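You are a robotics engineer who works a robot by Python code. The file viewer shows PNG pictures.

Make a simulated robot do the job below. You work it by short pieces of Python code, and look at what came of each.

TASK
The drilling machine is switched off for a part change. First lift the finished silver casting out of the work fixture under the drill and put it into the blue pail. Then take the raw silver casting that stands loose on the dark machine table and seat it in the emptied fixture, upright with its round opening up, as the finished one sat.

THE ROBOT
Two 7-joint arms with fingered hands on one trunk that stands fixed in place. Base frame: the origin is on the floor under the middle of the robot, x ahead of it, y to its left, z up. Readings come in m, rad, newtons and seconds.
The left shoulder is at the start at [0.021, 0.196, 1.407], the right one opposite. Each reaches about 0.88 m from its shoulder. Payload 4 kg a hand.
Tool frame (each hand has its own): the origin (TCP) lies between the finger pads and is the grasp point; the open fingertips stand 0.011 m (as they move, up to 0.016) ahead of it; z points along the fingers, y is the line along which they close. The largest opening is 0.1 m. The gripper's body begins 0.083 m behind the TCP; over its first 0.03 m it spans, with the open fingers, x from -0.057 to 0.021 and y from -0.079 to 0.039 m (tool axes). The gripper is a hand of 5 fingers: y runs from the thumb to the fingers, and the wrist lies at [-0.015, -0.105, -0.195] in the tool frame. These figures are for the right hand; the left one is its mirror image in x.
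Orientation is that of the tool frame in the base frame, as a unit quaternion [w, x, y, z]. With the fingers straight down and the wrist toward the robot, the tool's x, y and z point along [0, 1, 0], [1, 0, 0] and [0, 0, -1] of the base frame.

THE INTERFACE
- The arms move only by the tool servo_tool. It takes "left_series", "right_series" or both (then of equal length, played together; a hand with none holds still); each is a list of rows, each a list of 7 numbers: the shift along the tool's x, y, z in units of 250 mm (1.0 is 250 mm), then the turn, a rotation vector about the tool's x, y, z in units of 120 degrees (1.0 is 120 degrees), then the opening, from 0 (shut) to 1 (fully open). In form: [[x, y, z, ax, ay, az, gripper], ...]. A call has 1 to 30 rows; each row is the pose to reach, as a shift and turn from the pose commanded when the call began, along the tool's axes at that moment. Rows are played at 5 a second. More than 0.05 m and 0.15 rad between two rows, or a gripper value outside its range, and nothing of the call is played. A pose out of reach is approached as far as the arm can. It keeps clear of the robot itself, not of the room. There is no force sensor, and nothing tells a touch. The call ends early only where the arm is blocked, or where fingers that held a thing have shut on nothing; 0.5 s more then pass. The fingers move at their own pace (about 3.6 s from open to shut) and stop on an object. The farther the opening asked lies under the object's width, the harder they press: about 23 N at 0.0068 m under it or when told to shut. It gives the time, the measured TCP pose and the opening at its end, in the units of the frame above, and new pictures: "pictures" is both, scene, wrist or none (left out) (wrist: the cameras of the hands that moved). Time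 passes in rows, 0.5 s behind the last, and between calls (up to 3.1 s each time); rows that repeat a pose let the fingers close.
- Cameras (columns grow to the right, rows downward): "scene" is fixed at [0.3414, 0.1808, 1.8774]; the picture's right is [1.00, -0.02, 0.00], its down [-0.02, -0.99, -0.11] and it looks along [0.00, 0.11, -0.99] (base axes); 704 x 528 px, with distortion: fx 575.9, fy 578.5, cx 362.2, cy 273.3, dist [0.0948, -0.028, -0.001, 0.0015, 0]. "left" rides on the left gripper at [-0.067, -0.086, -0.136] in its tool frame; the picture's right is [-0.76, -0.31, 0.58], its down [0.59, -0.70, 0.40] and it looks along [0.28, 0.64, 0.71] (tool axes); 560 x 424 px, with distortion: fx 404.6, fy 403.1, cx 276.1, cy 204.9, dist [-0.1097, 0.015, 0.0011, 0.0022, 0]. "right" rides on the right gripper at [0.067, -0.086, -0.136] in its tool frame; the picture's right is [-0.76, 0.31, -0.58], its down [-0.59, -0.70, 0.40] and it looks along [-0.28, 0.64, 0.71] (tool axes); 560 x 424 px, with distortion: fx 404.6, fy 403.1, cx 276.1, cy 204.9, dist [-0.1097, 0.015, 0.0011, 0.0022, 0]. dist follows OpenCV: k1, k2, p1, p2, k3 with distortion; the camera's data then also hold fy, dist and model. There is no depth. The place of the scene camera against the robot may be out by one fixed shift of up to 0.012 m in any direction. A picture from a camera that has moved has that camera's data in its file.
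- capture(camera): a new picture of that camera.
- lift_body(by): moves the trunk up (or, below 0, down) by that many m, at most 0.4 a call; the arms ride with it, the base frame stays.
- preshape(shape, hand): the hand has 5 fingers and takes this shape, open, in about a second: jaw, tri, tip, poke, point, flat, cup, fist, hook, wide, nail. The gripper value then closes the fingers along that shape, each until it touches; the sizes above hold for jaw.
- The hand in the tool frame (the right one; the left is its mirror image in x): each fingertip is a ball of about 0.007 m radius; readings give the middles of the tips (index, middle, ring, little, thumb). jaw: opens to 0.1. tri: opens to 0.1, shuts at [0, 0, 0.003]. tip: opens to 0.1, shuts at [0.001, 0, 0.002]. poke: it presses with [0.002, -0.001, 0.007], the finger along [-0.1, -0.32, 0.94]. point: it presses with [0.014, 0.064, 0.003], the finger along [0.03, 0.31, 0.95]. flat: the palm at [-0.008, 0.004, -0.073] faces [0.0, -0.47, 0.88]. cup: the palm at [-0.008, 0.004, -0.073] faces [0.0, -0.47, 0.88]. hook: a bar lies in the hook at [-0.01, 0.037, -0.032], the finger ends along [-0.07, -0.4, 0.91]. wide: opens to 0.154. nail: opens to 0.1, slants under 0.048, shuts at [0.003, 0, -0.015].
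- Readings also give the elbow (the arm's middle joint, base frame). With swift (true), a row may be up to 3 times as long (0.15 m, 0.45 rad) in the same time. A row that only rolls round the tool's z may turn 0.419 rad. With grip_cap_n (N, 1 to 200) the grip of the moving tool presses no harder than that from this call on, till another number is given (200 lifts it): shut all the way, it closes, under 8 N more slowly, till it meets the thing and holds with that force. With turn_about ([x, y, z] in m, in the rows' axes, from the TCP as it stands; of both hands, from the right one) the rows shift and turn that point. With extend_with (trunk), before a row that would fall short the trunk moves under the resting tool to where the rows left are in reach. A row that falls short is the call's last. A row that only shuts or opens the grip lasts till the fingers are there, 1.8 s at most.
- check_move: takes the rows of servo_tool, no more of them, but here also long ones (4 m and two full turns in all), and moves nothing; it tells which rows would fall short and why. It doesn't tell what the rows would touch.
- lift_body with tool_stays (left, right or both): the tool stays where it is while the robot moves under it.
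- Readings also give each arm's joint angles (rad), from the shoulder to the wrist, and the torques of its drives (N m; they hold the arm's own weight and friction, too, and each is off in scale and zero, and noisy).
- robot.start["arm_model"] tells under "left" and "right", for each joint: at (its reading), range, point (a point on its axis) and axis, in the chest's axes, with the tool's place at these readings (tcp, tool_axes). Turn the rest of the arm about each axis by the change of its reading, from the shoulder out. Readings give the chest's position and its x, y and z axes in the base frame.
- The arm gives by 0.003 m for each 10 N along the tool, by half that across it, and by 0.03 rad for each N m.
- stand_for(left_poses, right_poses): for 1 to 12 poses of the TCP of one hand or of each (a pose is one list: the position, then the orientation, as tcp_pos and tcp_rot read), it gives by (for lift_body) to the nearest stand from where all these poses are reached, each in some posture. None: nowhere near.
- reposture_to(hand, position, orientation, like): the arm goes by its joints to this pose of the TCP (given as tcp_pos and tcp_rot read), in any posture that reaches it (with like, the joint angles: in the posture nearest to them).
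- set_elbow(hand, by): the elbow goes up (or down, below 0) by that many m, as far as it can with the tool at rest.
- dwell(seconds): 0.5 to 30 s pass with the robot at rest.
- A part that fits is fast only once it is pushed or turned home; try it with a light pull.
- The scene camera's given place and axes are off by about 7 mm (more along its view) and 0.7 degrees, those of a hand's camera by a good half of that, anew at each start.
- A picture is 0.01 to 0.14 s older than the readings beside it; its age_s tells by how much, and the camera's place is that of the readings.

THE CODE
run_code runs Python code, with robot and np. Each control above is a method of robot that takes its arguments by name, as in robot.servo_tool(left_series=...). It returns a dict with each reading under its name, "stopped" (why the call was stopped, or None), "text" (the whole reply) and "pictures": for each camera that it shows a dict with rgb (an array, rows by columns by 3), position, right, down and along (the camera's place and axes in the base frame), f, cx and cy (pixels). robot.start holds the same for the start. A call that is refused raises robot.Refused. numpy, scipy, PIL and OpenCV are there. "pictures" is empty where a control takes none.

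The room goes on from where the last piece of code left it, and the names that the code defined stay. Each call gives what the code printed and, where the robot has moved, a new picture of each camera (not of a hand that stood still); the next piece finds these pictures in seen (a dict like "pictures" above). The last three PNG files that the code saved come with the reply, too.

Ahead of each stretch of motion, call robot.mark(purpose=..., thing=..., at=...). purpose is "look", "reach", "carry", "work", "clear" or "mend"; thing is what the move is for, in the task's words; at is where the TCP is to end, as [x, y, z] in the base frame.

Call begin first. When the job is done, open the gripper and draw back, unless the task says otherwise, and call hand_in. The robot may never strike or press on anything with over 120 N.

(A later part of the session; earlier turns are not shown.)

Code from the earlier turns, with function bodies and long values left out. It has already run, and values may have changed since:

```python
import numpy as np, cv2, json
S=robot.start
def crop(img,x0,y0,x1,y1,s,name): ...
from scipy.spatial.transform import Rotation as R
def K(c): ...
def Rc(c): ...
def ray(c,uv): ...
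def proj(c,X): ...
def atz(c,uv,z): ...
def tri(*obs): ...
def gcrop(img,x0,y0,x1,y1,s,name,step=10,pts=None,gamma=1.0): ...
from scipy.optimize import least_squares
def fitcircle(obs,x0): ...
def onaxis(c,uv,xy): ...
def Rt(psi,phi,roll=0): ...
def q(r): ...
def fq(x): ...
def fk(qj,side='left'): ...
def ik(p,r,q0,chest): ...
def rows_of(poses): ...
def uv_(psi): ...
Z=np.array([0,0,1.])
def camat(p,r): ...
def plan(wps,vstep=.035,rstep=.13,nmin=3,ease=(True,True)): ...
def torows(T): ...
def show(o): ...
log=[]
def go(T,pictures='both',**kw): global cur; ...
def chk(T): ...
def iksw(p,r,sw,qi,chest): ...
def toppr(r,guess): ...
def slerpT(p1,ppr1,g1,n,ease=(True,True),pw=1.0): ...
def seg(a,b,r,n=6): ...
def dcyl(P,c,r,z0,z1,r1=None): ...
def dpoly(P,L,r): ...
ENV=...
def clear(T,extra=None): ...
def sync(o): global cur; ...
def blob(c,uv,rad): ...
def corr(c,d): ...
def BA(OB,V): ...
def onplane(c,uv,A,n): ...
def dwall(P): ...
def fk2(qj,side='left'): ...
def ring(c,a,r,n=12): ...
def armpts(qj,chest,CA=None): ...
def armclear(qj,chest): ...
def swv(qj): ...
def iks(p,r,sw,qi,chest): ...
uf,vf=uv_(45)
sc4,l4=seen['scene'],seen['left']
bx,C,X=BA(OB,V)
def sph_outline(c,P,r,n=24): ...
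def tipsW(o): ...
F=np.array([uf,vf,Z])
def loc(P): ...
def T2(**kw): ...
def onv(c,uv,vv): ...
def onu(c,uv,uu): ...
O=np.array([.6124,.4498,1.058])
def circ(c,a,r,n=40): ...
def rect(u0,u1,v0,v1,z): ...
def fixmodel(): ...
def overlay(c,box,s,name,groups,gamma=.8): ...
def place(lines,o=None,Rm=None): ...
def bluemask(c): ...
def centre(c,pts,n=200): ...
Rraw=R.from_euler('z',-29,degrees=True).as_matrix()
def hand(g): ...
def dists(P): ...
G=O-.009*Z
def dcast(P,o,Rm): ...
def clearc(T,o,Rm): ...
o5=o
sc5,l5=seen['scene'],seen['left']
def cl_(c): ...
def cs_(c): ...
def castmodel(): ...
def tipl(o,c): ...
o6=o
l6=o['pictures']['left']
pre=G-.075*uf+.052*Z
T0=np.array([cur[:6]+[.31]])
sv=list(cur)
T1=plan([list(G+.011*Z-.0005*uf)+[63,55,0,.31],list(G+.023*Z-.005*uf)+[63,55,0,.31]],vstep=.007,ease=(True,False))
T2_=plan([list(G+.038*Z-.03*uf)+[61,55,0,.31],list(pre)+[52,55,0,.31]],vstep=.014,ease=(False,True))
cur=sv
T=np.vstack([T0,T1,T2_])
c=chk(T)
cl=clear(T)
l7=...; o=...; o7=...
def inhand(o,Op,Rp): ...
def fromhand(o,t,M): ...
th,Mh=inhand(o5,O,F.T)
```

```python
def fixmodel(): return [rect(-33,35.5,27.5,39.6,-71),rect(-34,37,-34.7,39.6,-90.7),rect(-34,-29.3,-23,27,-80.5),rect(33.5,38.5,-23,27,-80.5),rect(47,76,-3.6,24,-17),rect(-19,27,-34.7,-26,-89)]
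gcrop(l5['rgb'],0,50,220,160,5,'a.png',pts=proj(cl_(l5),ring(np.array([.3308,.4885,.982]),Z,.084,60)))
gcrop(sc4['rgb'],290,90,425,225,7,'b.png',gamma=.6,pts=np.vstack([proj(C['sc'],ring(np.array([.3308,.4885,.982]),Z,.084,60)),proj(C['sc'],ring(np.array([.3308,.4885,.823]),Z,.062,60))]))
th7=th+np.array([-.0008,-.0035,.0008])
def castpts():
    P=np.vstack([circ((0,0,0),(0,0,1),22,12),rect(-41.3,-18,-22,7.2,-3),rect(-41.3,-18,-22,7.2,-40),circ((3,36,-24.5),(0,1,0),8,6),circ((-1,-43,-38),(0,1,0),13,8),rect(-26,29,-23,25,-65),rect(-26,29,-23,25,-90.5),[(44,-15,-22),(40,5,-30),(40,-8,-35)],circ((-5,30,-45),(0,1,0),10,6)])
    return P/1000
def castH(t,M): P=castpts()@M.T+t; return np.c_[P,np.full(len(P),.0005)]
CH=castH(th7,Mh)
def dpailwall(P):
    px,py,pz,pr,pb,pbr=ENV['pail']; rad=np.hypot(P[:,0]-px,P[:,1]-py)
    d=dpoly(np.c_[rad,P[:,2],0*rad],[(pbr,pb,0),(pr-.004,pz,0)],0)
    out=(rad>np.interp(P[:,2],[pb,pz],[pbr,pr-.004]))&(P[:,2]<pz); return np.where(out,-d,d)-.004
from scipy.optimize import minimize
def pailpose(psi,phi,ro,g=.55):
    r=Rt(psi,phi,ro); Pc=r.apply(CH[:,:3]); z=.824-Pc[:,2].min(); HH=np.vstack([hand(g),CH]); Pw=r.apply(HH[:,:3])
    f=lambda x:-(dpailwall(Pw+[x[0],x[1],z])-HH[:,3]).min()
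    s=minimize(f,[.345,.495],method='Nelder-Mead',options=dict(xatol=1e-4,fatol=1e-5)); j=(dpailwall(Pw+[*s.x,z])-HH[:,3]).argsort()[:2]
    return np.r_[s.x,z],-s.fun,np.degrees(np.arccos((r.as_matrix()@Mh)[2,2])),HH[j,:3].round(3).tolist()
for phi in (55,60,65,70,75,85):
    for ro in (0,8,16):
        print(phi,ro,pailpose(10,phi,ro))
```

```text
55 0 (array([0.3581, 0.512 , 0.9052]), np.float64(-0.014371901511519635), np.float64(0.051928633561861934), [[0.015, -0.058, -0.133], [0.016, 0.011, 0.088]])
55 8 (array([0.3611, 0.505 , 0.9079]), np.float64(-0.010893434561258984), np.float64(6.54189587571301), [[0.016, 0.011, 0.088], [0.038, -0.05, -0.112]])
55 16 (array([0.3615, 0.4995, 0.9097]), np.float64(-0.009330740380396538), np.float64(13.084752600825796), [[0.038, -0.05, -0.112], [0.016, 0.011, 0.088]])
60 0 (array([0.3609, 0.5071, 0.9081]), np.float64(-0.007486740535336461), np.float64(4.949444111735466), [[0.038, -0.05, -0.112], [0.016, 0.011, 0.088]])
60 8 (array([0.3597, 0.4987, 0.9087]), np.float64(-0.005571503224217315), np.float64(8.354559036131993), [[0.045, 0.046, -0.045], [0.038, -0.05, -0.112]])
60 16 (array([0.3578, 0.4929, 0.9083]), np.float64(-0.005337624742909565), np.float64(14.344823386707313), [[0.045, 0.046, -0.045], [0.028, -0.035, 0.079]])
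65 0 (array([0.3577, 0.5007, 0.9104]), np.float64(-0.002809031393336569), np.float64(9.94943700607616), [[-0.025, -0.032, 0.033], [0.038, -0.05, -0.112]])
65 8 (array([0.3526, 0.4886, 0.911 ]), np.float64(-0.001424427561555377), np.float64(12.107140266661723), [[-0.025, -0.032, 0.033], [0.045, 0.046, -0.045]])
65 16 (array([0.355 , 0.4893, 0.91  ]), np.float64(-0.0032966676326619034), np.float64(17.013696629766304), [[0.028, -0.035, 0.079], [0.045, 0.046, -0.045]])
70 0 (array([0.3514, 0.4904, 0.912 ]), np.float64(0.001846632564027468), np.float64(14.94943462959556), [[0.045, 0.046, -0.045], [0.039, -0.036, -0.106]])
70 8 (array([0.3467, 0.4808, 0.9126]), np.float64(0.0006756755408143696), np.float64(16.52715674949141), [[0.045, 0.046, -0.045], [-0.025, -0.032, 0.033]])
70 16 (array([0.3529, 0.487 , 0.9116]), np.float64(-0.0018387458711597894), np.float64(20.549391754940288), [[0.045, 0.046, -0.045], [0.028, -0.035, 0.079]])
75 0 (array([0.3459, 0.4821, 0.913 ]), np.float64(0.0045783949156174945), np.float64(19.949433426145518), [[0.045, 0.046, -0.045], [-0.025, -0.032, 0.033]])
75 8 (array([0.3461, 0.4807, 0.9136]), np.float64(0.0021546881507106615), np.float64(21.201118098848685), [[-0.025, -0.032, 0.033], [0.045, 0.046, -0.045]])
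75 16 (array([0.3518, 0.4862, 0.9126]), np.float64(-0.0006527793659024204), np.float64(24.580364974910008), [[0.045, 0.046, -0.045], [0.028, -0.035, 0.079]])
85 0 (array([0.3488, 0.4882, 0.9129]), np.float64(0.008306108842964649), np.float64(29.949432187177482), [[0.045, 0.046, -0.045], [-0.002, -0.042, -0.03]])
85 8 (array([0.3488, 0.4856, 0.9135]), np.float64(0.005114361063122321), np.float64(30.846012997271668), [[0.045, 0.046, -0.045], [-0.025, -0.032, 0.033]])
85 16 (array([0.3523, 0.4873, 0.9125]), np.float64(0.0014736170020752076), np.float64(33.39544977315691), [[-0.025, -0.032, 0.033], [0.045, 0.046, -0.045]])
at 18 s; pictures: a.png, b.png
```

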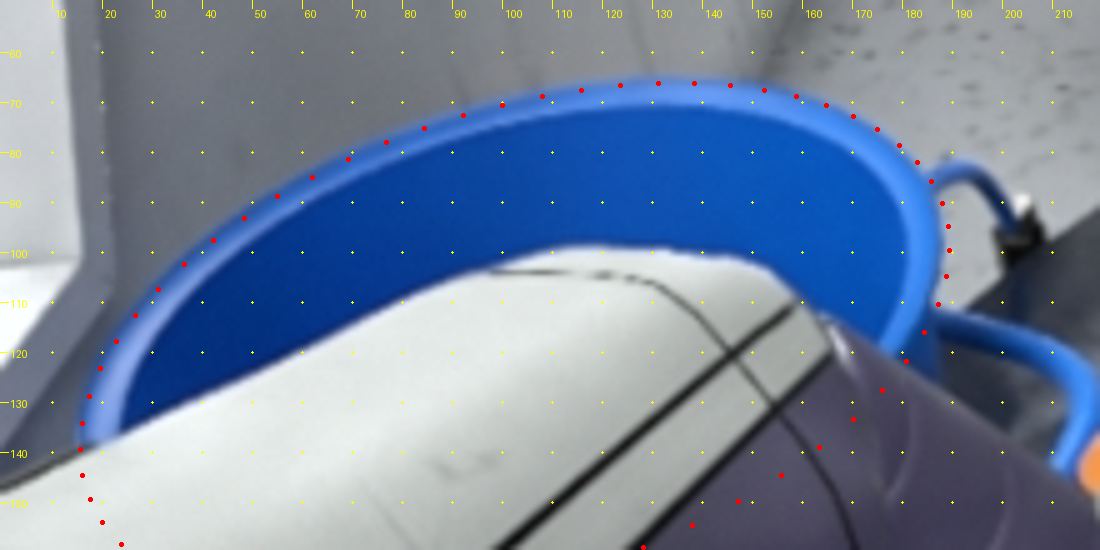

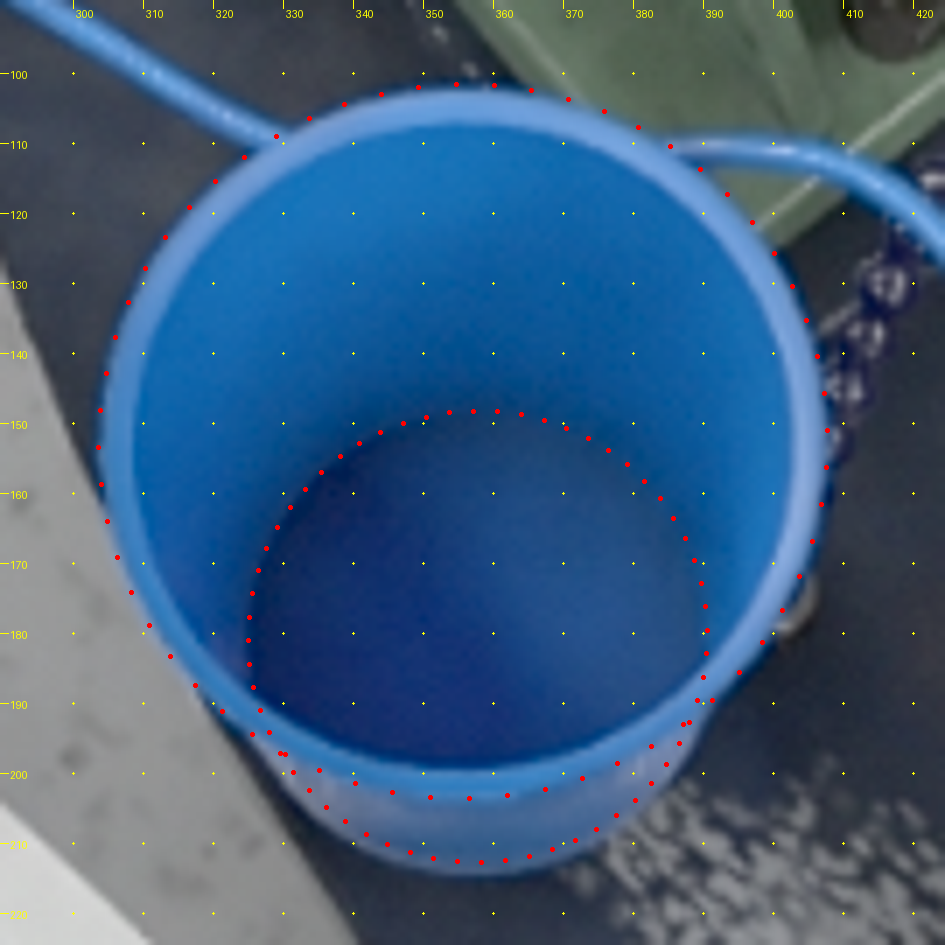

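```python
for phi in (80,85,90,95):
    for ro in (-10,-5,0):
        print(phi,ro,pailpose(10,phi,ro,.54))
q7=np.array(o7['left_joint angles']); ch7=np.array(o7['chest position']); qp=np.array([0.2,0.1,.4,2,-.6,-1.6,1.])
for psi in (-20,0,20,40):
    p,_,_,_=pailpose(psi,85,-4)
    for z in (1.09,p[2]):
        print(psi,round(z,3))
        for sw in (-20,0,20,35):
            x,e=iks([p[0],p[1],z],Rt(psi,85,-4),sw,qp,ch7); print('    ',sw,x.round(2),min(armclear(x,ch7).values()))
```

```text
80 -10 (array([0.3539, 0.5027, 0.9117]), np.float64(0.00620021445942686), np.float64(26.57084872915744), [[0.038, -0.05, -0.112], [-0.009, 0.046, -0.037]])
80 -5 (array([0.3491, 0.4901, 0.912 ]), np.float64(0.007966768130481411), np.float64(25.365810848024566), [[-0.025, -0.032, 0.033], [0.045, 0.046, -0.045]])
80 0 (array([0.3464, 0.484 , 0.9133]), np.float64(0.00668026895260752), np.float64(24.949432690165583), [[0.045, 0.046, -0.045], [-0.025, -0.032, 0.033]])
85 -10 (array([0.3519, 0.4994, 0.9102]), np.float64(0.007855825421845243), np.float64(31.34773961956799), [[0.015, -0.058, -0.133], [0.059, 0.028, 0.058]])
85 -5 (array([0.3512, 0.4941, 0.9116]), np.float64(0.00937010287687886), np.float64(30.306161010612147), [[-0.002, -0.042, -0.03], [0.045, 0.046, -0.045]])
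85 0 (array([0.3484, 0.4878, 0.9129]), np.float64(0.008459575275420326), np.float64(29.949432187177482), [[0.045, 0.046, -0.045], [-0.025, -0.032, 0.033]])
90 -10 (array([0.3525, 0.4971, 0.9086]), np.float64(0.007237932380914495), np.float64(36.179677986614166), [[0.059, 0.028, 0.058], [-0.002, -0.042, -0.03]])
90 -5 (array([0.3486, 0.4933, 0.9105]), np.float64(0.009120594426253223), np.float64(35.26197067324188), [[-0.002, -0.042, -0.03], [-0.009, 0.046, -0.037]])
90 0 (array([0.3503, 0.4902, 0.9118]), np.float64(0.008281093324280977), np.float64(34.949431816804164), [[-0.009, 0.046, -0.037], [-0.002, -0.042, -0.03]])
95 -10 (array([0.3524, 0.4971, 0.9068]), np.float64(0.0046598841736336695), np.float64(41.04703388986954), [[-0.004, -0.036, -0.078], [0.059, 0.028, 0.058]])
95 -5 (array([0.35  , 0.4929, 0.9088]), np.float64(0.006686945260651493), np.float64(40.22747720262597), [[-0.009, 0.046, -0.037], [0.071, -0.018, 0.049]])
95 0 (array([0.3515, 0.49  , 0.91  ]), np.float64(0.005881401884685455), np.float64(39.94943152884242), [[0.071, -0.018, 0.049], [0.071, -0.018, 0.049]])
-20 1.09
     -20 [ 0.42 -0.08  0.76  2.3  -0.54 -1.76  0.11] 0.097
     0 [ 0.23  0.16  0.6   2.3  -0.34 -1.9   0.41] 0.079
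     20 [ 0.07  0.43  0.48  2.3  -0.09 -1.97  0.76] 0.046
     35 [-0.05  0.63  0.42  2.3   0.1  -1.97  1.03] 0.02
-20 0.912
     -20 [ 0.16 -0.24  0.84  2.02 -0.41 -1.22  0.31] 0.066
     0 [-0.03 -0.02  0.62  2.02 -0.33 -1.33  0.61] 0.061
     20 [-0.18  0.22  0.43  2.02 -0.22 -1.41  0.91] 0.061
     35 [-0.26  0.42  0.3   2.02 -0.12 -1.45  1.14] 0.042
0 1.09
     -20 [ 0.46 -0.08  0.68  2.21 -0.83 -1.77  0.41] 0.096
     0 [ 0.29  0.17  0.5   2.21 -0.62 -1.98  0.66] 0.071
     20 [ 0.16  0.44  0.37  2.21 -0.33 -2.13  0.98] 0.046
     35 [ 0.08  0.66  0.28  2.21 -0.07 -2.18  1.27] 0.019
0 0.912
     -20 [ 0.2  -0.2   0.76  1.93 -0.71 -1.33  0.74] 0.06
     0 [ 0.03  0.02  0.53  1.93 -0.56 -1.5   0.98] 0.053
     20 [-0.08  0.27  0.33  1.93 -0.38 -1.64  1.25] 0.053
     35 [-0.14  0.47  0.19  1.93 -0.22 -1.7   1.46] 0.038
20 1.09
     -20 [ 0.52 -0.06  0.63  2.08 -1.07 -1.85  0.7 ] 0.09
     0 [ 0.37  0.19  0.45  2.08 -0.83 -2.1   0.89] 0.067
     20 [ 0.26  0.46  0.29  2.08 -0.49 -2.29  1.2 ] 0.033
     35 [ 0.21  0.67  0.17  2.08 -0.16 -2.37  1.5 ] 0.006
20 0.912
     -20 [ 0.27 -0.15  0.71  1.81 -0.91 -1.5   1.09] 0.052
     0 [ 0.13  0.07  0.48  1.81 -0.7  -1.7   1.29] 0.042
     20 [ 0.03  0.31  0.27  1.81 -0.44 -1.86  1.53] 0.042
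     35 [-0.01  0.51  0.11  1.81 -0.22 -1.93  1.74] 0.027
40 1.09
     -20 [ 0.59 -0.01  0.63  1.92 -1.24 -1.97  0.97] 0.086
     0 [ 0.45  0.22  0.43  1.92 -0.97 -2.24  1.13] 0.07
     20 [ 0.36  0.48  0.25  1.92 -0.58 -2.44  1.42] 0.03
     35 [ 0.31  0.69  0.11  1.92 -0.17 -2.53  1.76] 0.008
40 0.912
     -20 [ 0.37 -0.09  0.71  1.66 -1.02 -1.69  1.39] 0.044
     0 [ 0.23  0.12  0.46  1.66 -0.76 -1.9   1.57] 0.033
     20 [ 0.14  0.35  0.24  1.66 -0.44 -2.05  1.8 ] 0.034
     35 [ 0.11  0.53  0.06  1.66 -0.16 -2.11  2.02] 0.017
at 18 s; pictures: none, as the robot has not moved
```

```python
PP,cc,tl,_=pailpose(0,83,-5,.54); print(PP,cc,tl)
def armpath(T,sws=(-20,-10,0,10),qi=None,step=2):
    out={}
    for sw in sws:
        x=np.array(log[-1]['left_joint angles']) if qi is None else qi; m=1
        for t in list(T[::step])+[T[-1]]:
            x,e=iks(t[:3],Rt(*t[3:6]),sw,x,ch7); m=min(m,min(armclear(x,ch7).values()))
        out[sw]=m
    return out
T=plan([[.45,.445,1.112,20,66,-2,.31],[PP[0],PP[1],1.088,0,83,-5,.31]],vstep=.025,rstep=.1)
c=chk(T); cl=clear(T); c2=clear(T,CH); ap=armpath(T); print(len(T),c,cl,c2,ap)
if c.startswith('every') and min([v[0] for v in cl.values()]+[1])>.02 and min(v[0] for v in c2.values())>.015 and min(ap.values())>.04:
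    o=go(T); o8=o; l8=o['pictures']['left']; sc8=o['pictures']['scene']; print(swv(o['left_joint angles']),armclear(o['left_joint angles'],o['chest position']))
```

```text
[0.3507 0.489  0.9118] 0.008902394683766964 28.32770882428767
13 every row is in reach {} {'drill': (0.05, 0.3, [-0.025, -0.032, 0.033]), 'side': (0.059, 1.0, [0.016, 0.011, 0.088]), 'clamp': (0.054, 0.0, [0.028, -0.035, 0.079]), 'nozzL': (0.036, 6.7, [0.016, 0.011, 0.088]), 'knob': (0.042, 0.0, [0.028, -0.035, 0.079]), 'hose': (0.039, 5.3, [0.016, 0.011, 0.088]), 'pail': (0.03, 8.7, [0.016, 0.011, 0.088])} {-20: 0.1, -10: 0.084, 0: 0.073, 10: 0.068}
t 21.4 stopped None pos [0.351, 0.4881, 1.0879] err mm [ 0.3 -0.9 -0.1] rot err deg [-0.18 -0.12  0.02] w 0.0321
 q [0.237, 0.201, 0.483, 2.238, -0.555, -1.981, 0.747] tau [14.81, 3.98, 0.94, 5.93, -0.38, 1.24, 0.05] elbow [0.1227, 0.2776, 1.0276] chest [0.003, 0.0005, 1.3473]
 tips [[-0.0061, 0.0221, 0.0045], [0.0109, 0.0213, 0.0038], [0.0273, 0.0172, 0.0007], [0.0435, 0.0152, -0.0112], [-0.0014, -0.0304, 0.0025]]
3.677114220282198 {'upper': 0.164, 'elbow': 0.093, 'fore': 0.074, 'wrist': 0.211}
at 21 s; pictures: scene, left
```

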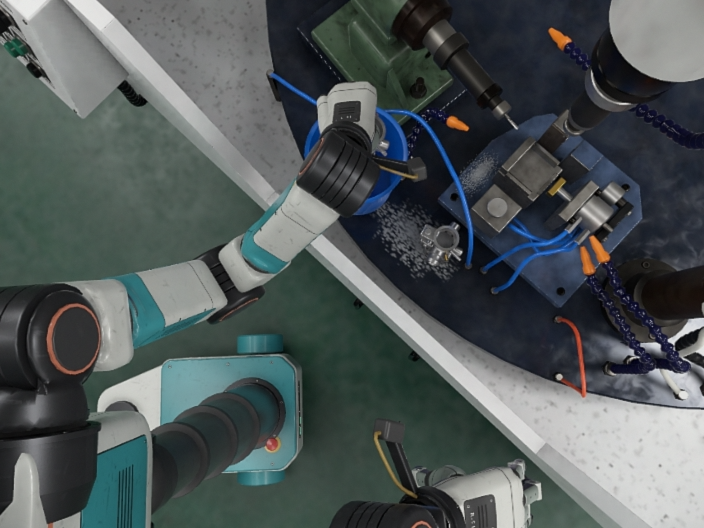

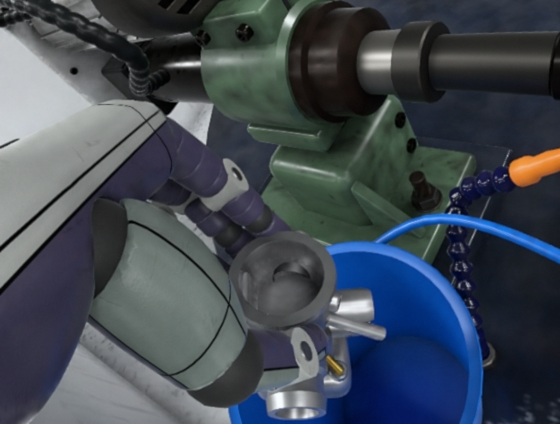

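```python
def inframe(c,o,Rm):
    M=Rm.T@Rc(c); c2=dict(c); c2.update(position=Rm.T@(c['position']-o),right=M[:,0],down=M[:,1],along=M[:,2]); return c2
cf=dict(l4=inframe(C['l4'],O,F.T),l5=inframe(cl_(l5),O+.0005*uf+.0007*vf,F.T),l6=inframe(cl_(l6),O+.0008*uf-.0004*vf,F.T),sc=inframe(C['sc'],O,F.T),rs=inframe(C['sc'],X['rawrim'],Rraw),r1=inframe(C['l1'],X['rawrim'],Rraw),r0=inframe(C['l0'],X['rawrim'],Rraw),r4=inframe(C['l4'],X['rawrim'],Rraw))
def T3(**kw):
    P,e=tri(*[(cf[k],v) for k,v in kw.items()]); print((P*1000).round(1),e); return P
FE=dict(pin=T3(l4=(476.5,350),l5=(374,330.5),rs=(460,259.5),r1=(498,188),r0=(507.5,211.5)),
 brass=T3(l4=(435.5,381),l6=(327,370),rs=(446,259.5),r1=(511.5,212.5),r0=(519,234)),
 big=T3(l4=(418.5,417),l6=(282,409.5),r1=(532.5,226),r0=(538.5,247.5),rs=(431.8,263.5)),
 stub=T3(l4=(469,329),l5=(363.5,302),r1=(487,189.5),rs=(461,252.5)))
gcrop(l8['rgb'],210,210,410,424,5,'a.png',gamma=.7)
gcrop(l8['rgb'],210,210,510,424,4,'b.png',gamma=.7,pts=np.vstack([proj(cl_(l8),ring(np.array([.3308,.4885,.982]),Z,.084,90)),proj(cl_(l8),ring(np.array([.3308,.4885,.982]),Z,.076,90)),proj(cl_(l8),ring(np.array([.3308,.4885,.823]),Z,.062,60))]))
overlay(cs_(sc8),(485,120,585,215),10,'c.png',[(place(fixmodel()),(0,255,0))])
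```

```text
[ 39.5 -17.5 -25.7] [0.0008, 0.0001, 0.0003, 0.0001, 0.001]
[ 19.2 -24.6 -48.9] [0.0002, 0.0005, 0.001, 0.0004, 0.0005]
[ -0.9 -43.3 -44.7] [0.0012, 0.0001, 0.0004, 0.0012, 0.0011]
[ 35.4  -7.3 -18.1] [0.0005, 0.0004, 0.0009, 0.0005]
at 21 s; pictures: a.png, b.png, c.png
```

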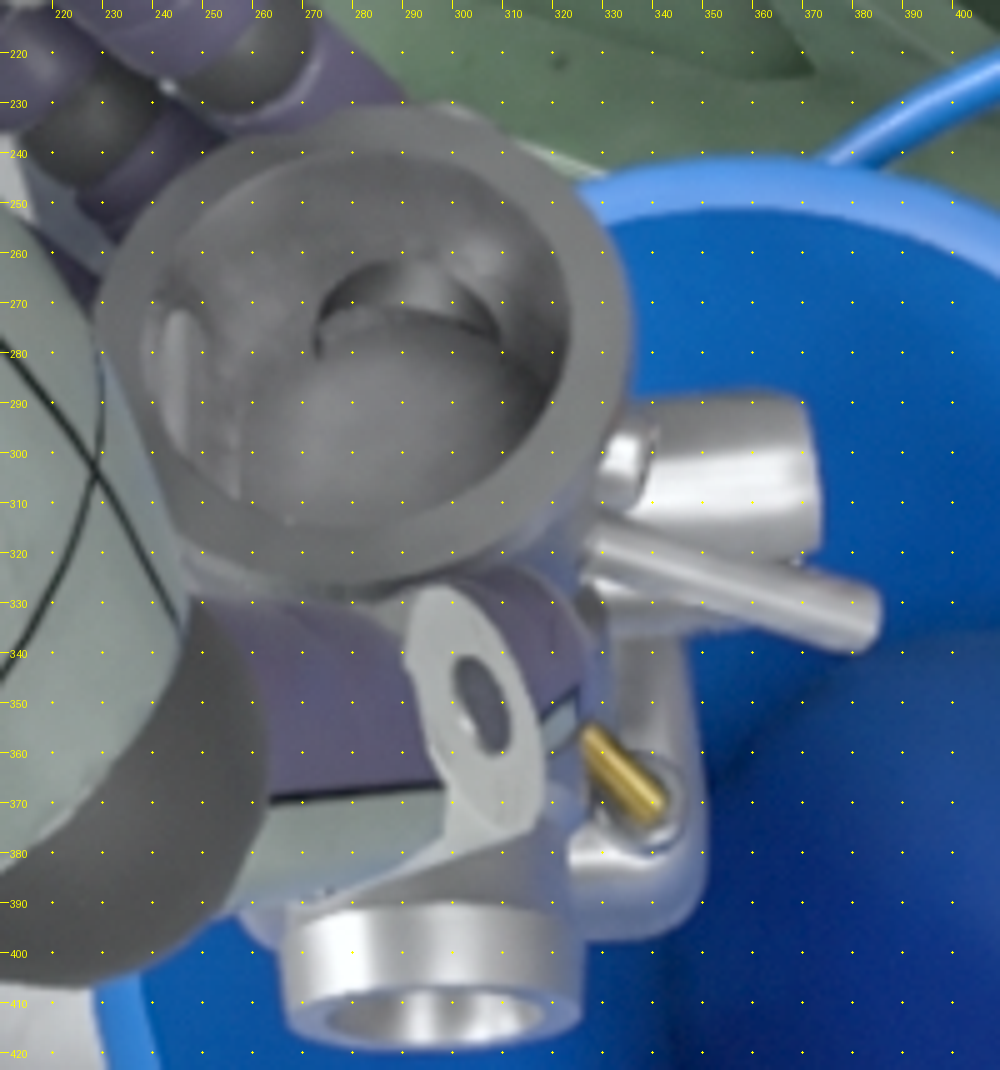

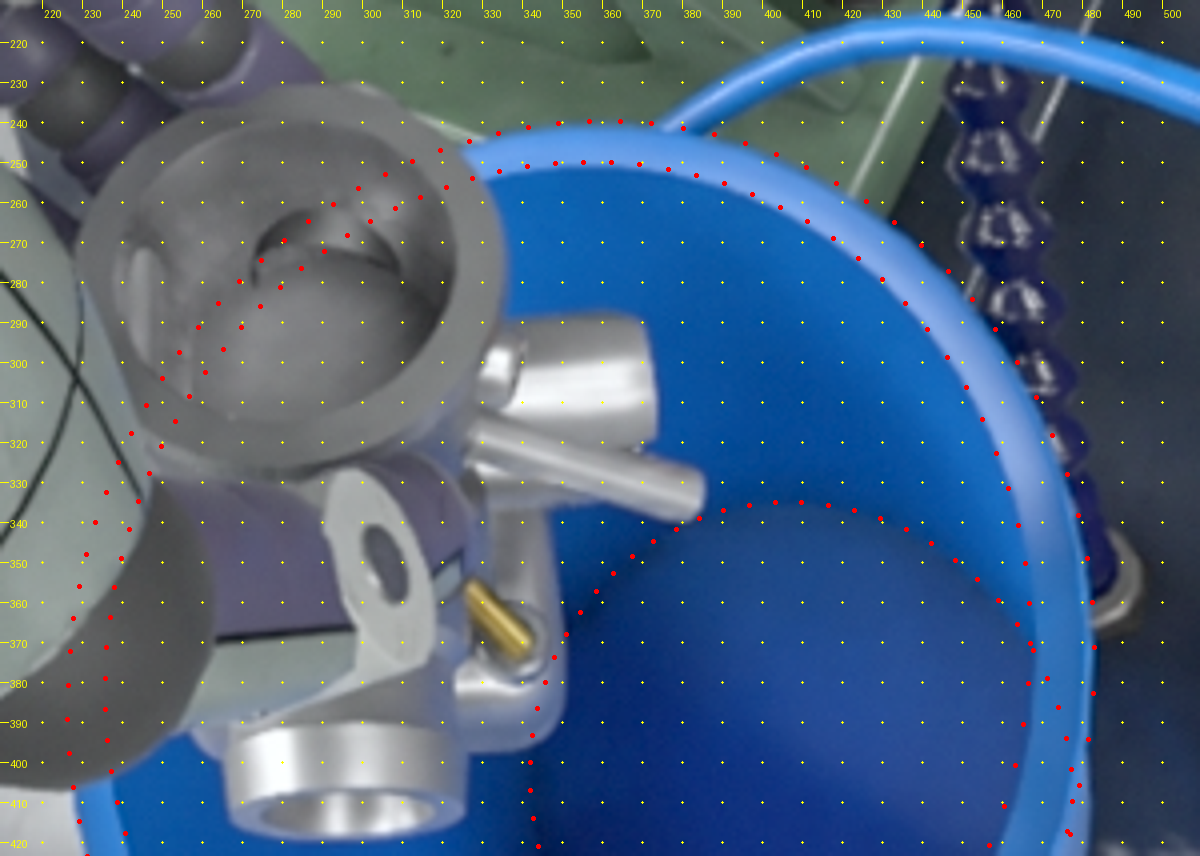

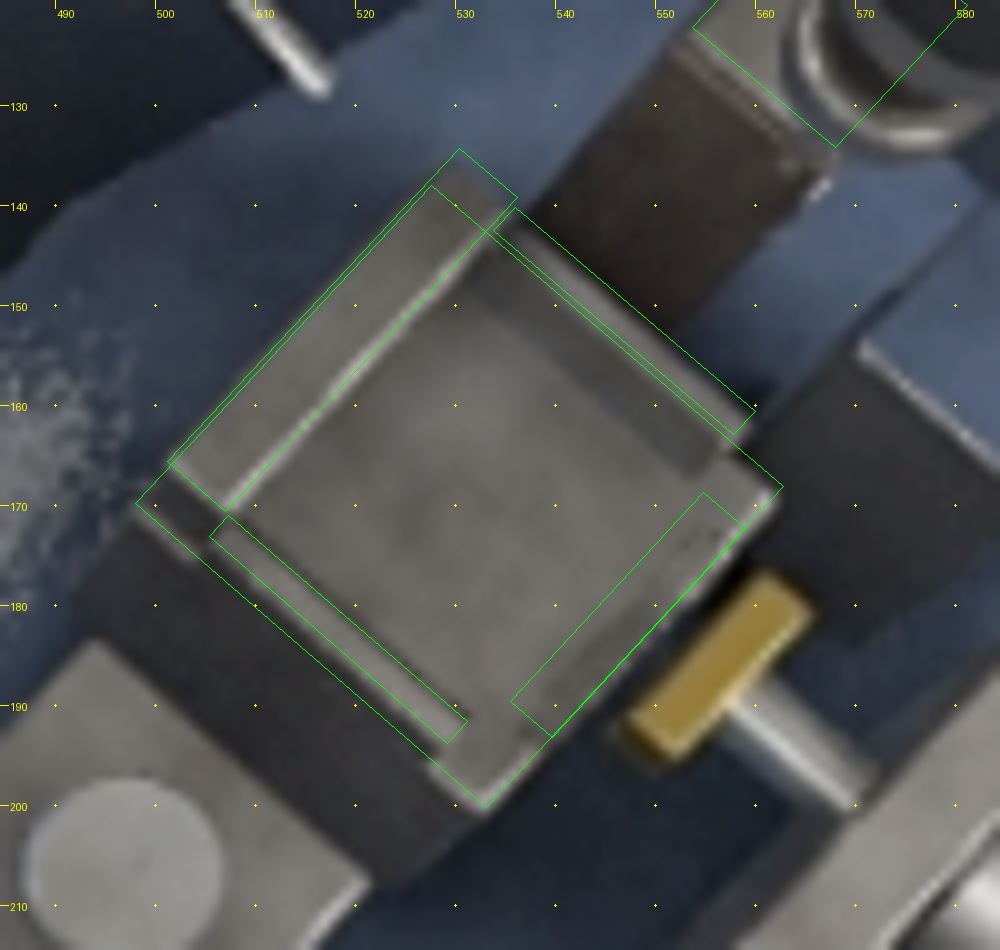

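```python
def fitcast(c,outer,inner,feat,o0,R0,upright=False):
    def pose(x): return o0+x[:3],R.from_rotvec(x[3:]).as_matrix()@R0
    def f(x):
        o_,R_=pose(x); c2=inframe(c,o_,R_); r=[]; s=c['f']/np.linalg.norm(c2['position'])
        for pts,rad in ((outer,.0221),(inner,.0171)):
            for uv in pts: r.append((np.linalg.norm(atz(c2,uv,0)[:2])-rad)*s)
        for k,uv in feat.items(): r+=list(proj(c2,FE[k])[0]-uv)
        if upright: r+=list(x[3:5]*3000)
        return np.array(r)
    s=least_squares(f,np.zeros(6),x_scale=[.001]*3+[.02]*3); return (*pose(s.x),np.abs(s.fun).max())
f6=fitcast(cl_(l6),[(226,271),(335.5,270),(281,224.7),(279,318.5)],[(238,270),(323,270),(281,233.8),(279,306.5)],dict(pin=(375,333.5),brass=(327,370),big=(282,409.5),stub=(364.5,304)),O,F.T)
f7=fitcast(cl_(l7),[(230,277),(339,277),(285,230.7),(283,325)],[(241.5,277),(326.7,276),(285,240),(283,313)],dict(pin=(378,340),brass=(330,376.5),big=(285.5,415),stub=(368,310)),*fromhand(o7,th7,Mh))
f8=fitcast(cl_(l8),[(228.5,275),(336.3,274),(288,230.5),(278,326.5)],[(323.7,274),(286,239.7),(279,314.5)],dict(pin=(383.5,332.5),brass=(340.5,372),big=(296.5,413),stub=(371,303)),*fromhand(o8,th7,Mh))
for f_,oo in ((f6,o6),(f7,o7),(f8,o8)):
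    t,M=inhand(oo,f_[0],f_[1]); print((Mh.T@(t-th)*1000).round(1),np.degrees(R.from_matrix(Mh.T@M).as_rotvec()).round(1),round(f_[2],1))
def castpts():
    P=np.vstack([circ((0,0,0),(0,0,1),22,12),rect(-41.3,-18,-22,7.2,-3),rect(-41.3,-18,-22,7.2,-40),circ((3,36,-24.5),(0,1,0),8,6),circ((-1,-43.5,-44.7),(0,1,0),13.5,8),rect(-26,29,-23,25,-65),rect(-25,28,-22,24,-90.5),[(41,-18,-25),(37,-7,-12),(37,-7,-25)],circ((-5,30,-45),(0,1,0),10,6)])
    return P/1000
t8,M8=inhand(o8,f8[0],f8[1]); CH=castH(t8,M8); PP,cc,_,w=pailpose(0,83,-5,.54); print(PP,cc,w)
T=plan([[PP[0],PP[1],1.03,0,83,-5,.31],[PP[0],PP[1],PP[2]+.02,0,83,-5,.31]],vstep=.022,ease=(True,False))
T=np.vstack([T]+[[PP[0],PP[1],PP[2]+d,0,83,-5,.31] for d in (.009,.003,0)])
HH=np.vstack([hand(.4),CH]); m=min((dpailwall(Rt(*t[3:6]).apply(HH[:,:3])+t[:3])-HH[:,3]).min() for t in T)
c=chk(T); ap=armpath(T,(-20,0,20)); print(len(T),c,m,ap,clear(T))
```

```text
[ 0.8 -0.6  0.1] [ 0.2 -0.5 -0.4] 0.9
[ 2.9 -1.7 -1.5] [-0.3 -0.8 -0.6] 1.1
[ 0.4 -3.  -3.3] [ 1.3 -7.2  0.7] 1.4
[0.3528 0.4902 0.9142] 0.009378963274615109 [[0.045, 0.046, -0.045], [-0.002, -0.042, -0.03]]
11 every row is in reach 0.009481678226932438 {-20: 0.061, 0: 0.054, 20: 0.046} {'nozzL': (0.056, 6.0, [-0.009, 0.041, -0.037]), 'hose': (0.048, 7.0, [-0.009, 0.041, -0.037]), 'pail': (0.014, 10.0, [0.045, 0.041, -0.045])}
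at 21 s; pictures: scene
```

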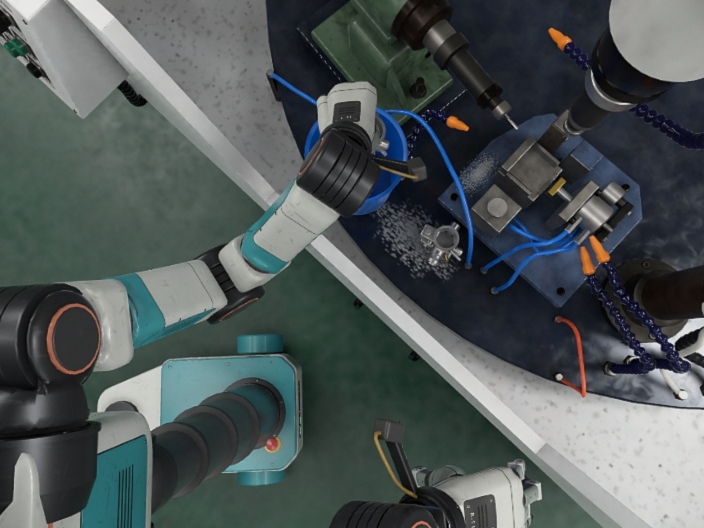

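```python
T[-1,2]-=.001
robot.mark(purpose='carry',thing='finished silver casting',at=[float(x) for x in T[-1,:3]])
o=go(T); o9=o; l9=o['pictures']['left']; print(swv(o['left_joint angles']),armclear(o['left_joint angles'],o['chest position']))
def castmodel():
    return [circ((0,0,0),(0,0,1),22),circ((0,0,0),(0,0,1),17.1),rect(-41.3,-18,-14.8,7.2,-5),circ((-33.2,-3.6,0),(0,0,1),5.5),
     circ((3,36,-24.5),(0,1,0),8),circ((-.9,-43.3,-44.7),(0,1,0),12.5),rect(-26,29,-23,25,-65),rect(-25,28,-22,24,-90.5)]
overlay(cl_(l9),(180,100,560,424),3.2,'a.png',[(place(castmodel(),*fromhand(o9,t8,M8)),(255,0,0)),([circ([.3308,.4885,.982],Z,.076),circ([.3308,.4885,.823],Z,.062)],(0,255,0))],gamma=.6)
```

```text
t 24.1 stopped None pos [0.3521, 0.4895, 0.9125] err mm [-0.7 -0.7 -0.7] rot err deg [-0.07 -0.24  0.14] w 0.0327
 q [-0.087, 0.222, 0.361, 1.948, -0.414, -1.581, 1.236] tau [10.64, 3.61, 3.12, 8.42, -0.69, 0.94, 0.04] elbow [0.0175, 0.2844, 1.0109] chest [0.003, 0.0004, 1.3478]
 tips [[-0.0061, 0.0221, 0.0045], [0.0109, 0.0213, 0.0038], [0.0282, 0.0186, -0.0001], [0.0435, 0.0152, -0.0112], [-0.0005, -0.0292, 0.0031]]
16.976113136399274 {'upper': 0.194, 'elbow': 0.145, 'fore': 0.056, 'wrist': 0.07}
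at 24 s; pictures: scene, left, a.png
```

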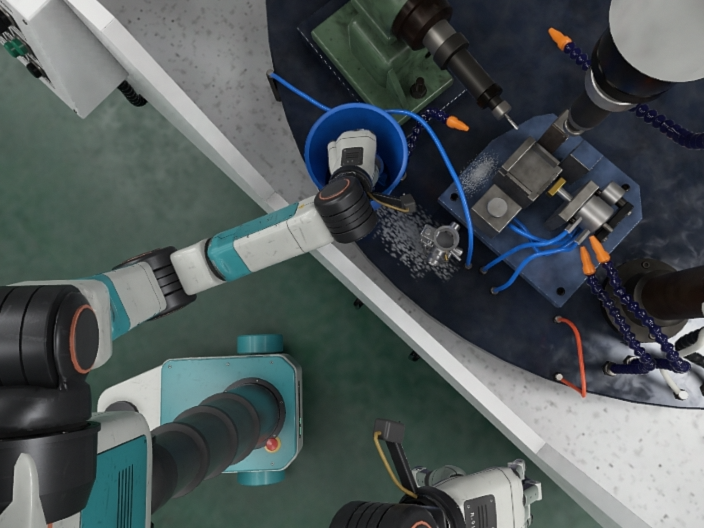

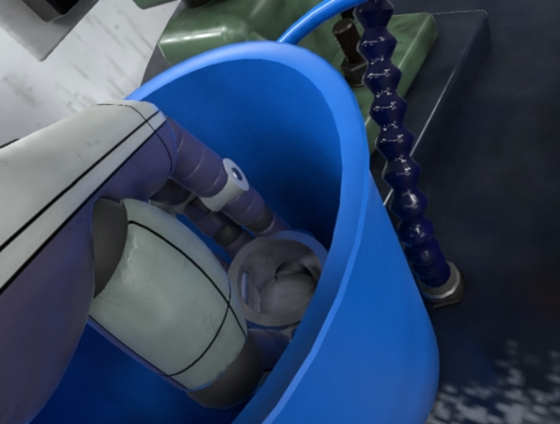

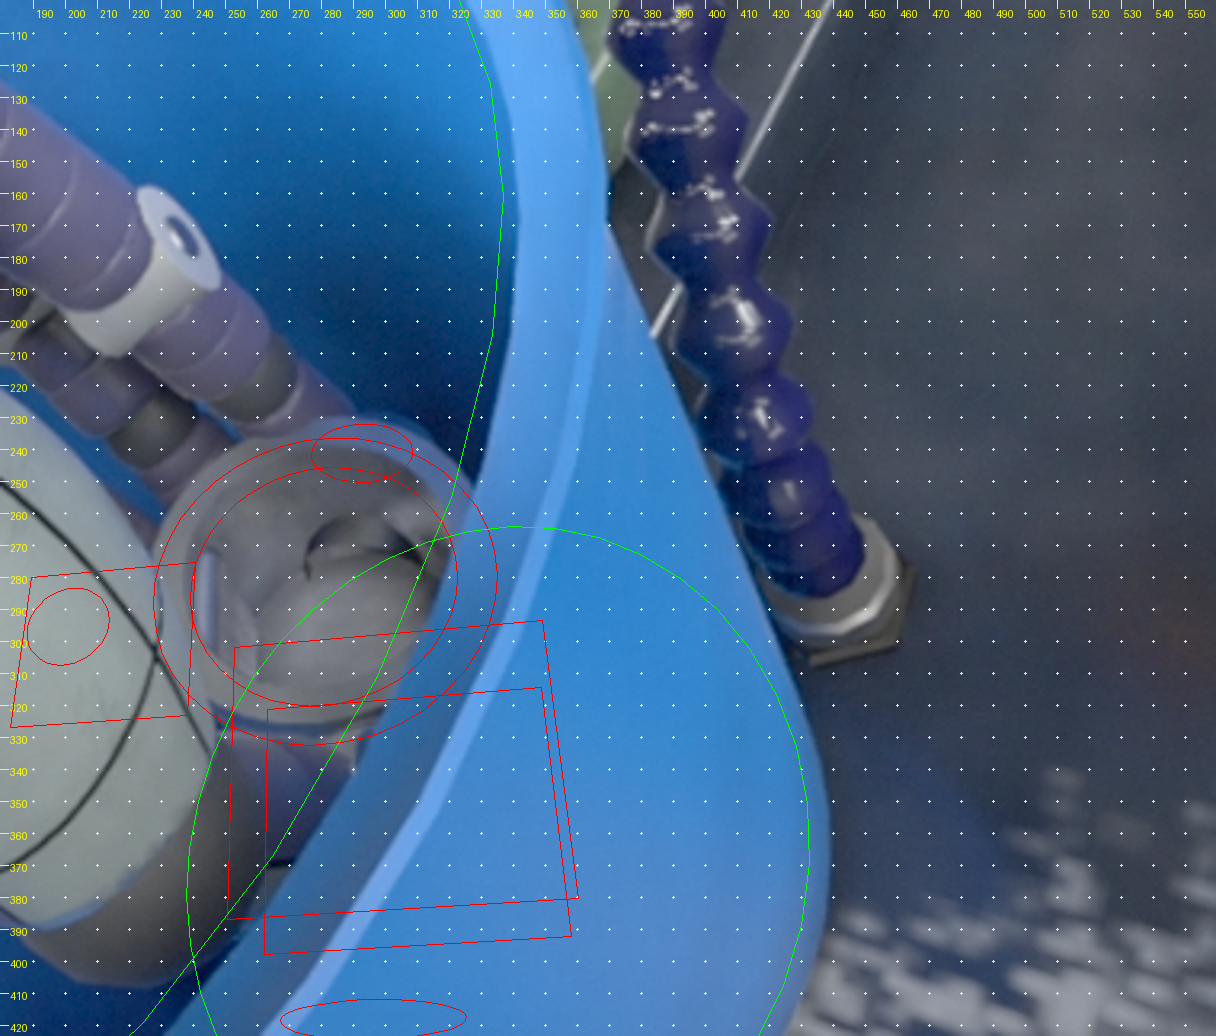

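```python
robot.mark(purpose='clear',thing='finished silver casting',at=[float(PP[0]),float(PP[1]),1.03])
o=go(np.array([cur[:6]+[.55]])); o10=o
gcrop(o['pictures']['left']['rgb'],100,100,400,424,3.2,'a.png',step=50,gamma=.55)
```

```text
t 25.6 stopped None pos [0.3526, 0.49, 0.9132] err mm [-0.2 -0.2 -0. ] rot err deg [-0.18 -0.12  0.14] w 0.0567
 q [-0.087, 0.223, 0.361, 1.95, -0.414, -1.583, 1.234] tau [8.98, 3.63, 3.11, 7.59, -0.48, 0.69, 0.0] elbow [0.0175, 0.2844, 1.0109] chest [0.0029, 0.0002, 1.3478]
 tips [[-0.0053, 0.0355, 0.004], [0.0104, 0.034, 0.0042], [0.028, 0.0344, 0.0], [0.0432, 0.0349, -0.013], [-0.0006, -0.0359, 0.0029]]
at 26 s; pictures: scene, left, a.png
```

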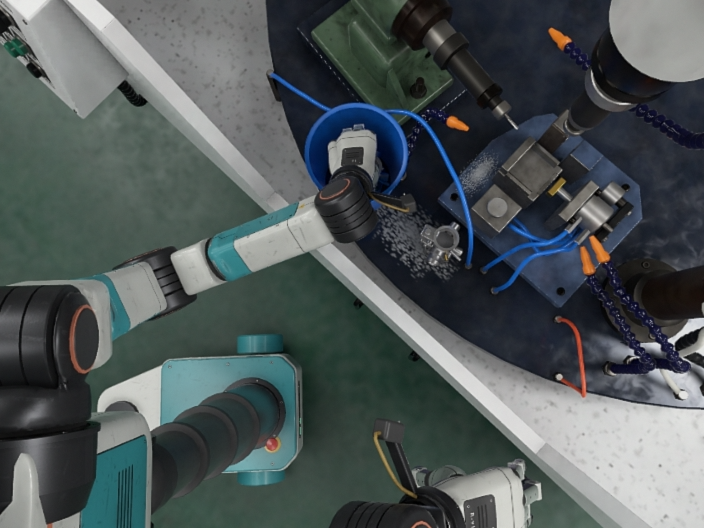

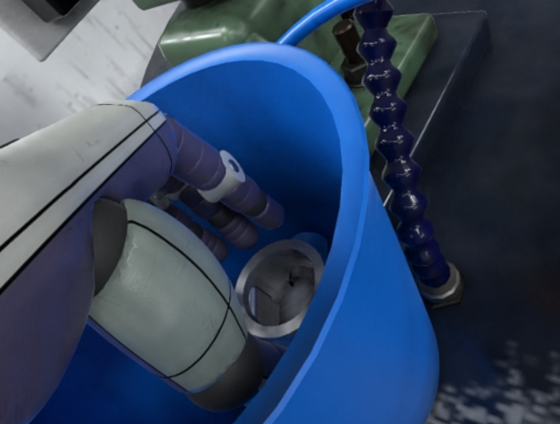

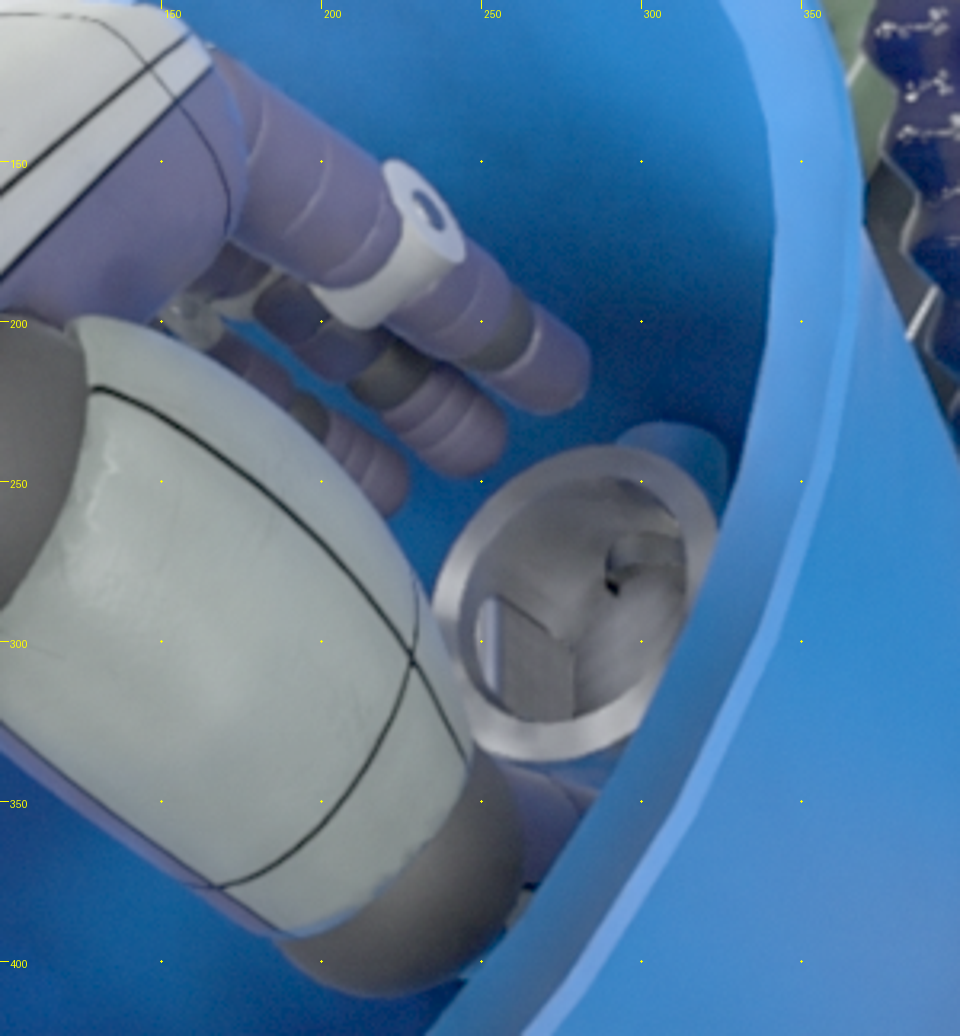

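```python
l10=o10['pictures']['left']
ts=[];rs=[]
for oo in [S]+log:
    if 'left' in oo['pictures']:
        c_=oo['pictures']['left']; r_=fq(oo['left_tcp_rot']); ts.append(r_.inv().apply(c_['position']-np.array(oo['left_tcp_pos']))); rs.append(R.from_matrix(r_.inv().as_matrix()@Rc(c_)))
ts=np.array(ts); rmean=R.concatenate(rs).mean(); print(ts.mean(0),ts.std(0),np.degrees(np.std([(rmean.inv()*r_).as_rotvec() for r_ in rs],0)))
cam_t=ts.mean(0); cam_R=rmean.as_matrix()
f10=fitcast(cl_(l10),[(235,294),(290,238.5),(268,337),(322,262),(255,252),(241,322)],[(243.3,295),(288,248.5),(270,325),(314,272)],{},*fromhand(o9,t8,M8)); print(f10)
print('plate edge',[loc(atz(C[k],uv,.914)) for k,uv in (('sc',(438,198.3)),('sc',(555,302)),('l0',(449,276)),('l0',(483,83)),('l2',(459,385.5)),('l3',(440,413.3)),('l1',(433.5,262)))])
print('raw rim',fitcircle([(C['l4'],[(134,386),(157,409.8),(141,403.5),(138.5,371),(184,393.5),(177,402.5)]),(C['l1'],[(457.3,217),(504,214),(482,195),(479,235.7)]),(C['sc'],[(433.7,237.5),(458.9,237.5),(446.2,225),(446.2,250.3)]),(C['l3'],[(535,406.5),(514.5,420)])],[.48,.35,.91,.022]))
GR=X['rawrim']-.009*Z
def mind(t,extra=None):
    H=hand(t[6]) if extra is None else np.vstack([hand(t[6]),extra]); P=Rt(*t[3:6]).apply(H[:,:3])+t[:3]; d=dists(P); return {k:float((v-H[:,3]).min()) for k,v in d.items() if k in('pail','hose','wall','plate','knob')}
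for z,phi in ((1.03,70),(1.0,65),(.98,62),(.96,60),(.94,57),(.925,55)):
    f=lambda x:-min(min(mind(np.array([x[0],x[1],z,-11,phi,0,.55])).values()),.03)+.02*np.hypot(x[0]-GR[0],x[1]-GR[1])
    s=minimize(f,[.46,.335],method='Nelder-Mead'); print(z,phi,s.x,{k:round(v,3) for k,v in mind(np.array([*s.x,z,-11,phi,0,.55])).items()})
```

```text
[-0.067  -0.0862 -0.1358] [0.0009 0.0011 0.0005] [0.0586 0.0467 0.0621]
(array([0.3515, 0.4866, 0.911 ]), array([[ 0.936 ,  0.352 ,  0.0005],
       [-0.3513,  0.9343, -0.061 ],
       [-0.0219,  0.0569,  0.9981]]), np.float64(0.767048296082805))
plate edge [array([-119.5,   84.1, -144. ]), array([-119.8, -176.1, -144. ]), array([-124.4,   81.2, -144. ]), array([-117.4, -185.2, -144. ]), array([-121.5,   81.9, -144. ]), array([-118. ,   84.6, -144. ]), array([-126.4,   85. , -144. ])]
raw rim (array([0.4792, 0.356 , 0.9107, 0.0218]), np.float64(0.002683106146814423))
1.03 70 [0.4788 0.3563] {'knob': 0.047, 'hose': 0.037, 'pail': 0.065, 'wall': 0.122, 'plate': 0.099}
1.0 65 [0.4576 0.3461] {'knob': 0.041, 'hose': 0.03, 'pail': 0.036, 'wall': 0.087, 'plate': 0.077}
0.98 62 [0.4537 0.3306] {'knob': 0.046, 'hose': 0.03, 'pail': 0.03, 'wall': 0.063, 'plate': 0.068}
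0.96 60 [0.4535 0.3267] {'knob': 0.048, 'hose': 0.03, 'pail': 0.03, 'wall': 0.05, 'plate': 0.056}
0.94 57 [0.4605 0.3333] {'knob': 0.039, 'hose': 0.03, 'pail': 0.03, 'wall': 0.037, 'plate': 0.037}
0.925 55 [0.4657 0.3376] {'knob': 0.032, 'hose': 0.028, 'pail': 0.029, 'wall': 0.023, 'plate': 0.023}
at 26 s; pictures: none, as the robot has not moved
```

```python
OR=np.array([.4790,.3561,.9102]); GR=OR-.009*Z; ur,vr=uv_(-11)
_d1=dists
def dists(P):
    d=_d1(P); L=(P-O)@F.T*1000; a=np.maximum(np.array([-120.5,-185,-166])-L,L-np.array([120,85,-143.5])); d['plate']=(np.linalg.norm(np.maximum(a,0),axis=1)+np.minimum(a.max(1),0))/1000; return d
hov=GR+.022*Z-.003*vr-.001*ur
T=plan([[PP[0],PP[1],.975,0,83,-5,.55],[PP[0]+.004,PP[1]-.005,1.015,-1,82,-4.5,.55],[.405,.415,1.04,-6,73,-2,.55],[.452,.342,1.01,-10,64,0,.55],[.457,.334,.965,-11,59,0,.55],[.468,.345,.943,-11,56.5,0,.55],list(hov)+[-11,55,0,.55]],vstep=.018,rstep=.08)
c=chk(T); cl=clear(T); cc=clearc(T,OR,Rraw); ap=armpath(T,(-20,0,10,20,30)); print(len(T),c,cl,cc,ap,sep='\n')
```

```text
24
every row is in reach
{'nozzL': (0.049, 7.7, [-0.006, 0.034, 0.002]), 'knob': (0.015, 23.0, [-0.006, 0.034, 0.002]), 'hose': (0.016, 22.0, [-0.009, 0.046, -0.037]), 'pail': (0.01, 0.0, [-0.002, -0.042, -0.03]), 'wall': (0.036, 23.0, [0.038, -0.05, -0.112]), 'plate': (0.007, 23.0, [-0.006, 0.034, 0.002])}
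{'barrel': (np.float64(3.0), 23, [0.01, 0.034, 0.004]), 'block': (np.float64(4.8), 22, [0.028, 0.034, 0.001]), 'small': (np.float64(18.4), 23, [0.01, 0.034, 0.004]), 'big': (np.float64(26.0), 23, [0.0, -0.034, 0.003]), 'knob': (np.float64(24.0), 22, [0.028, 0.034, 0.001])}
{-20: 0.036, 0: 0.036, 10: 0.036, 20: 0.036, 30: 0.036}
at 26 s; pictures: scene
```

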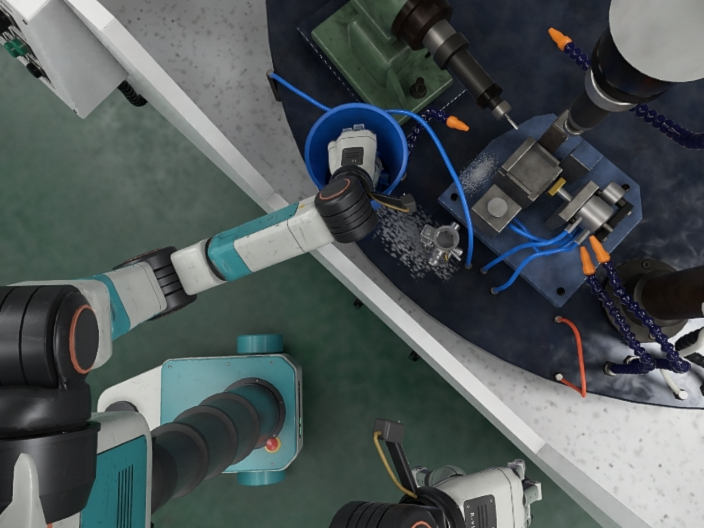

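```python
T=plan([[PP[0],PP[1],.975,0,83,-5,.55],[PP[0]+.004,PP[1]-.005,1.015,-1,82,-4.5,.55],[.405,.415,1.04,-6,73,-2,.55],[.452,.342,1.01,-10,64,0,.55],[.457,.336,.968,-11,59,0,.55],[.467,.345,.946,-11,56,0,.55]],vstep=.02,rstep=.08)
c=chk(T); cl=clear(T[5:]); cc=clearc(T,OR,Rraw); print(len(T),c,cl,cc,sep='\n')
if c.startswith('every') and min(v[0] for v in cl.values())>.014 and min(v[0] for v in cc.values())>7:
    robot.mark(purpose='reach',thing='raw silver casting',at=[float(x) for x in GR])
    o=go(T); o11=o; l11=o['pictures']['left']; sc11=o['pictures']['scene']; print(swv(o['left_joint angles']),armclear(o['left_joint angles'],o['chest position']))
    edge=[np.array([(-120.5,v_,-143.5) for v_ in np.linspace(-40,85,10)])]
    overlay(cl_(l11),(180,170,460,424),4.5,'a.png',[(place(castmodel(),OR,Rraw),(255,0,0)),(place(edge),(0,255,0))])
```

```text
20
every row is in reach
{'nozzL': (0.049, 1.7, [-0.006, 0.034, 0.002]), 'knob': (0.027, 14.0, [-0.006, 0.034, 0.002]), 'hose': (0.021, 14.0, [-0.007, 0.039, -0.014]), 'pail': (0.023, 14.0, [0.041, 0.022, -0.08]), 'wall': (0.046, 14.0, [0.038, -0.05, -0.112]), 'plate': (0.031, 14.0, [0.01, 0.034, 0.004])}
{'barrel': (np.float64(17.5), 19, [0.028, 0.034, 0.001]), 'block': (np.float64(12.5), 19, [0.028, 0.034, 0.001]), 'small': (np.float64(40.9), 19, [0.01, 0.034, 0.004]), 'big': (np.float64(47.0), 19, [0.028, 0.034, 0.001]), 'knob': (np.float64(27.8), 19, [0.028, 0.034, 0.001])}
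t 30.0 stopped None pos [0.4673, 0.3447, 0.9469] err mm [ 0.3 -0.3  0.9] rot err deg [ 0.05  0.   -0.14] w 0.0563
 q [-0.087, 0.244, 0.042, 2.039, -0.333, -1.323, 1.618] tau [9.76, 1.68, 3.49, 8.2, -0.35, 1.02, -0.01] elbow [0.0195, 0.2812, 1.0163] chest [0.0042, 0.0004, 1.3477]
 tips [[-0.0053, 0.0355, 0.004], [0.0104, 0.034, 0.0042], [0.028, 0.0344, 0.0], [0.0432, 0.0366, -0.0135], [-0.0006, -0.0359, 0.0029]]
18.030917170164457 {'upper': 0.189, 'elbow': 0.138, 'fore': 0.076, 'wrist': 0.056}
at 30 s; pictures: scene, left, a.png
```

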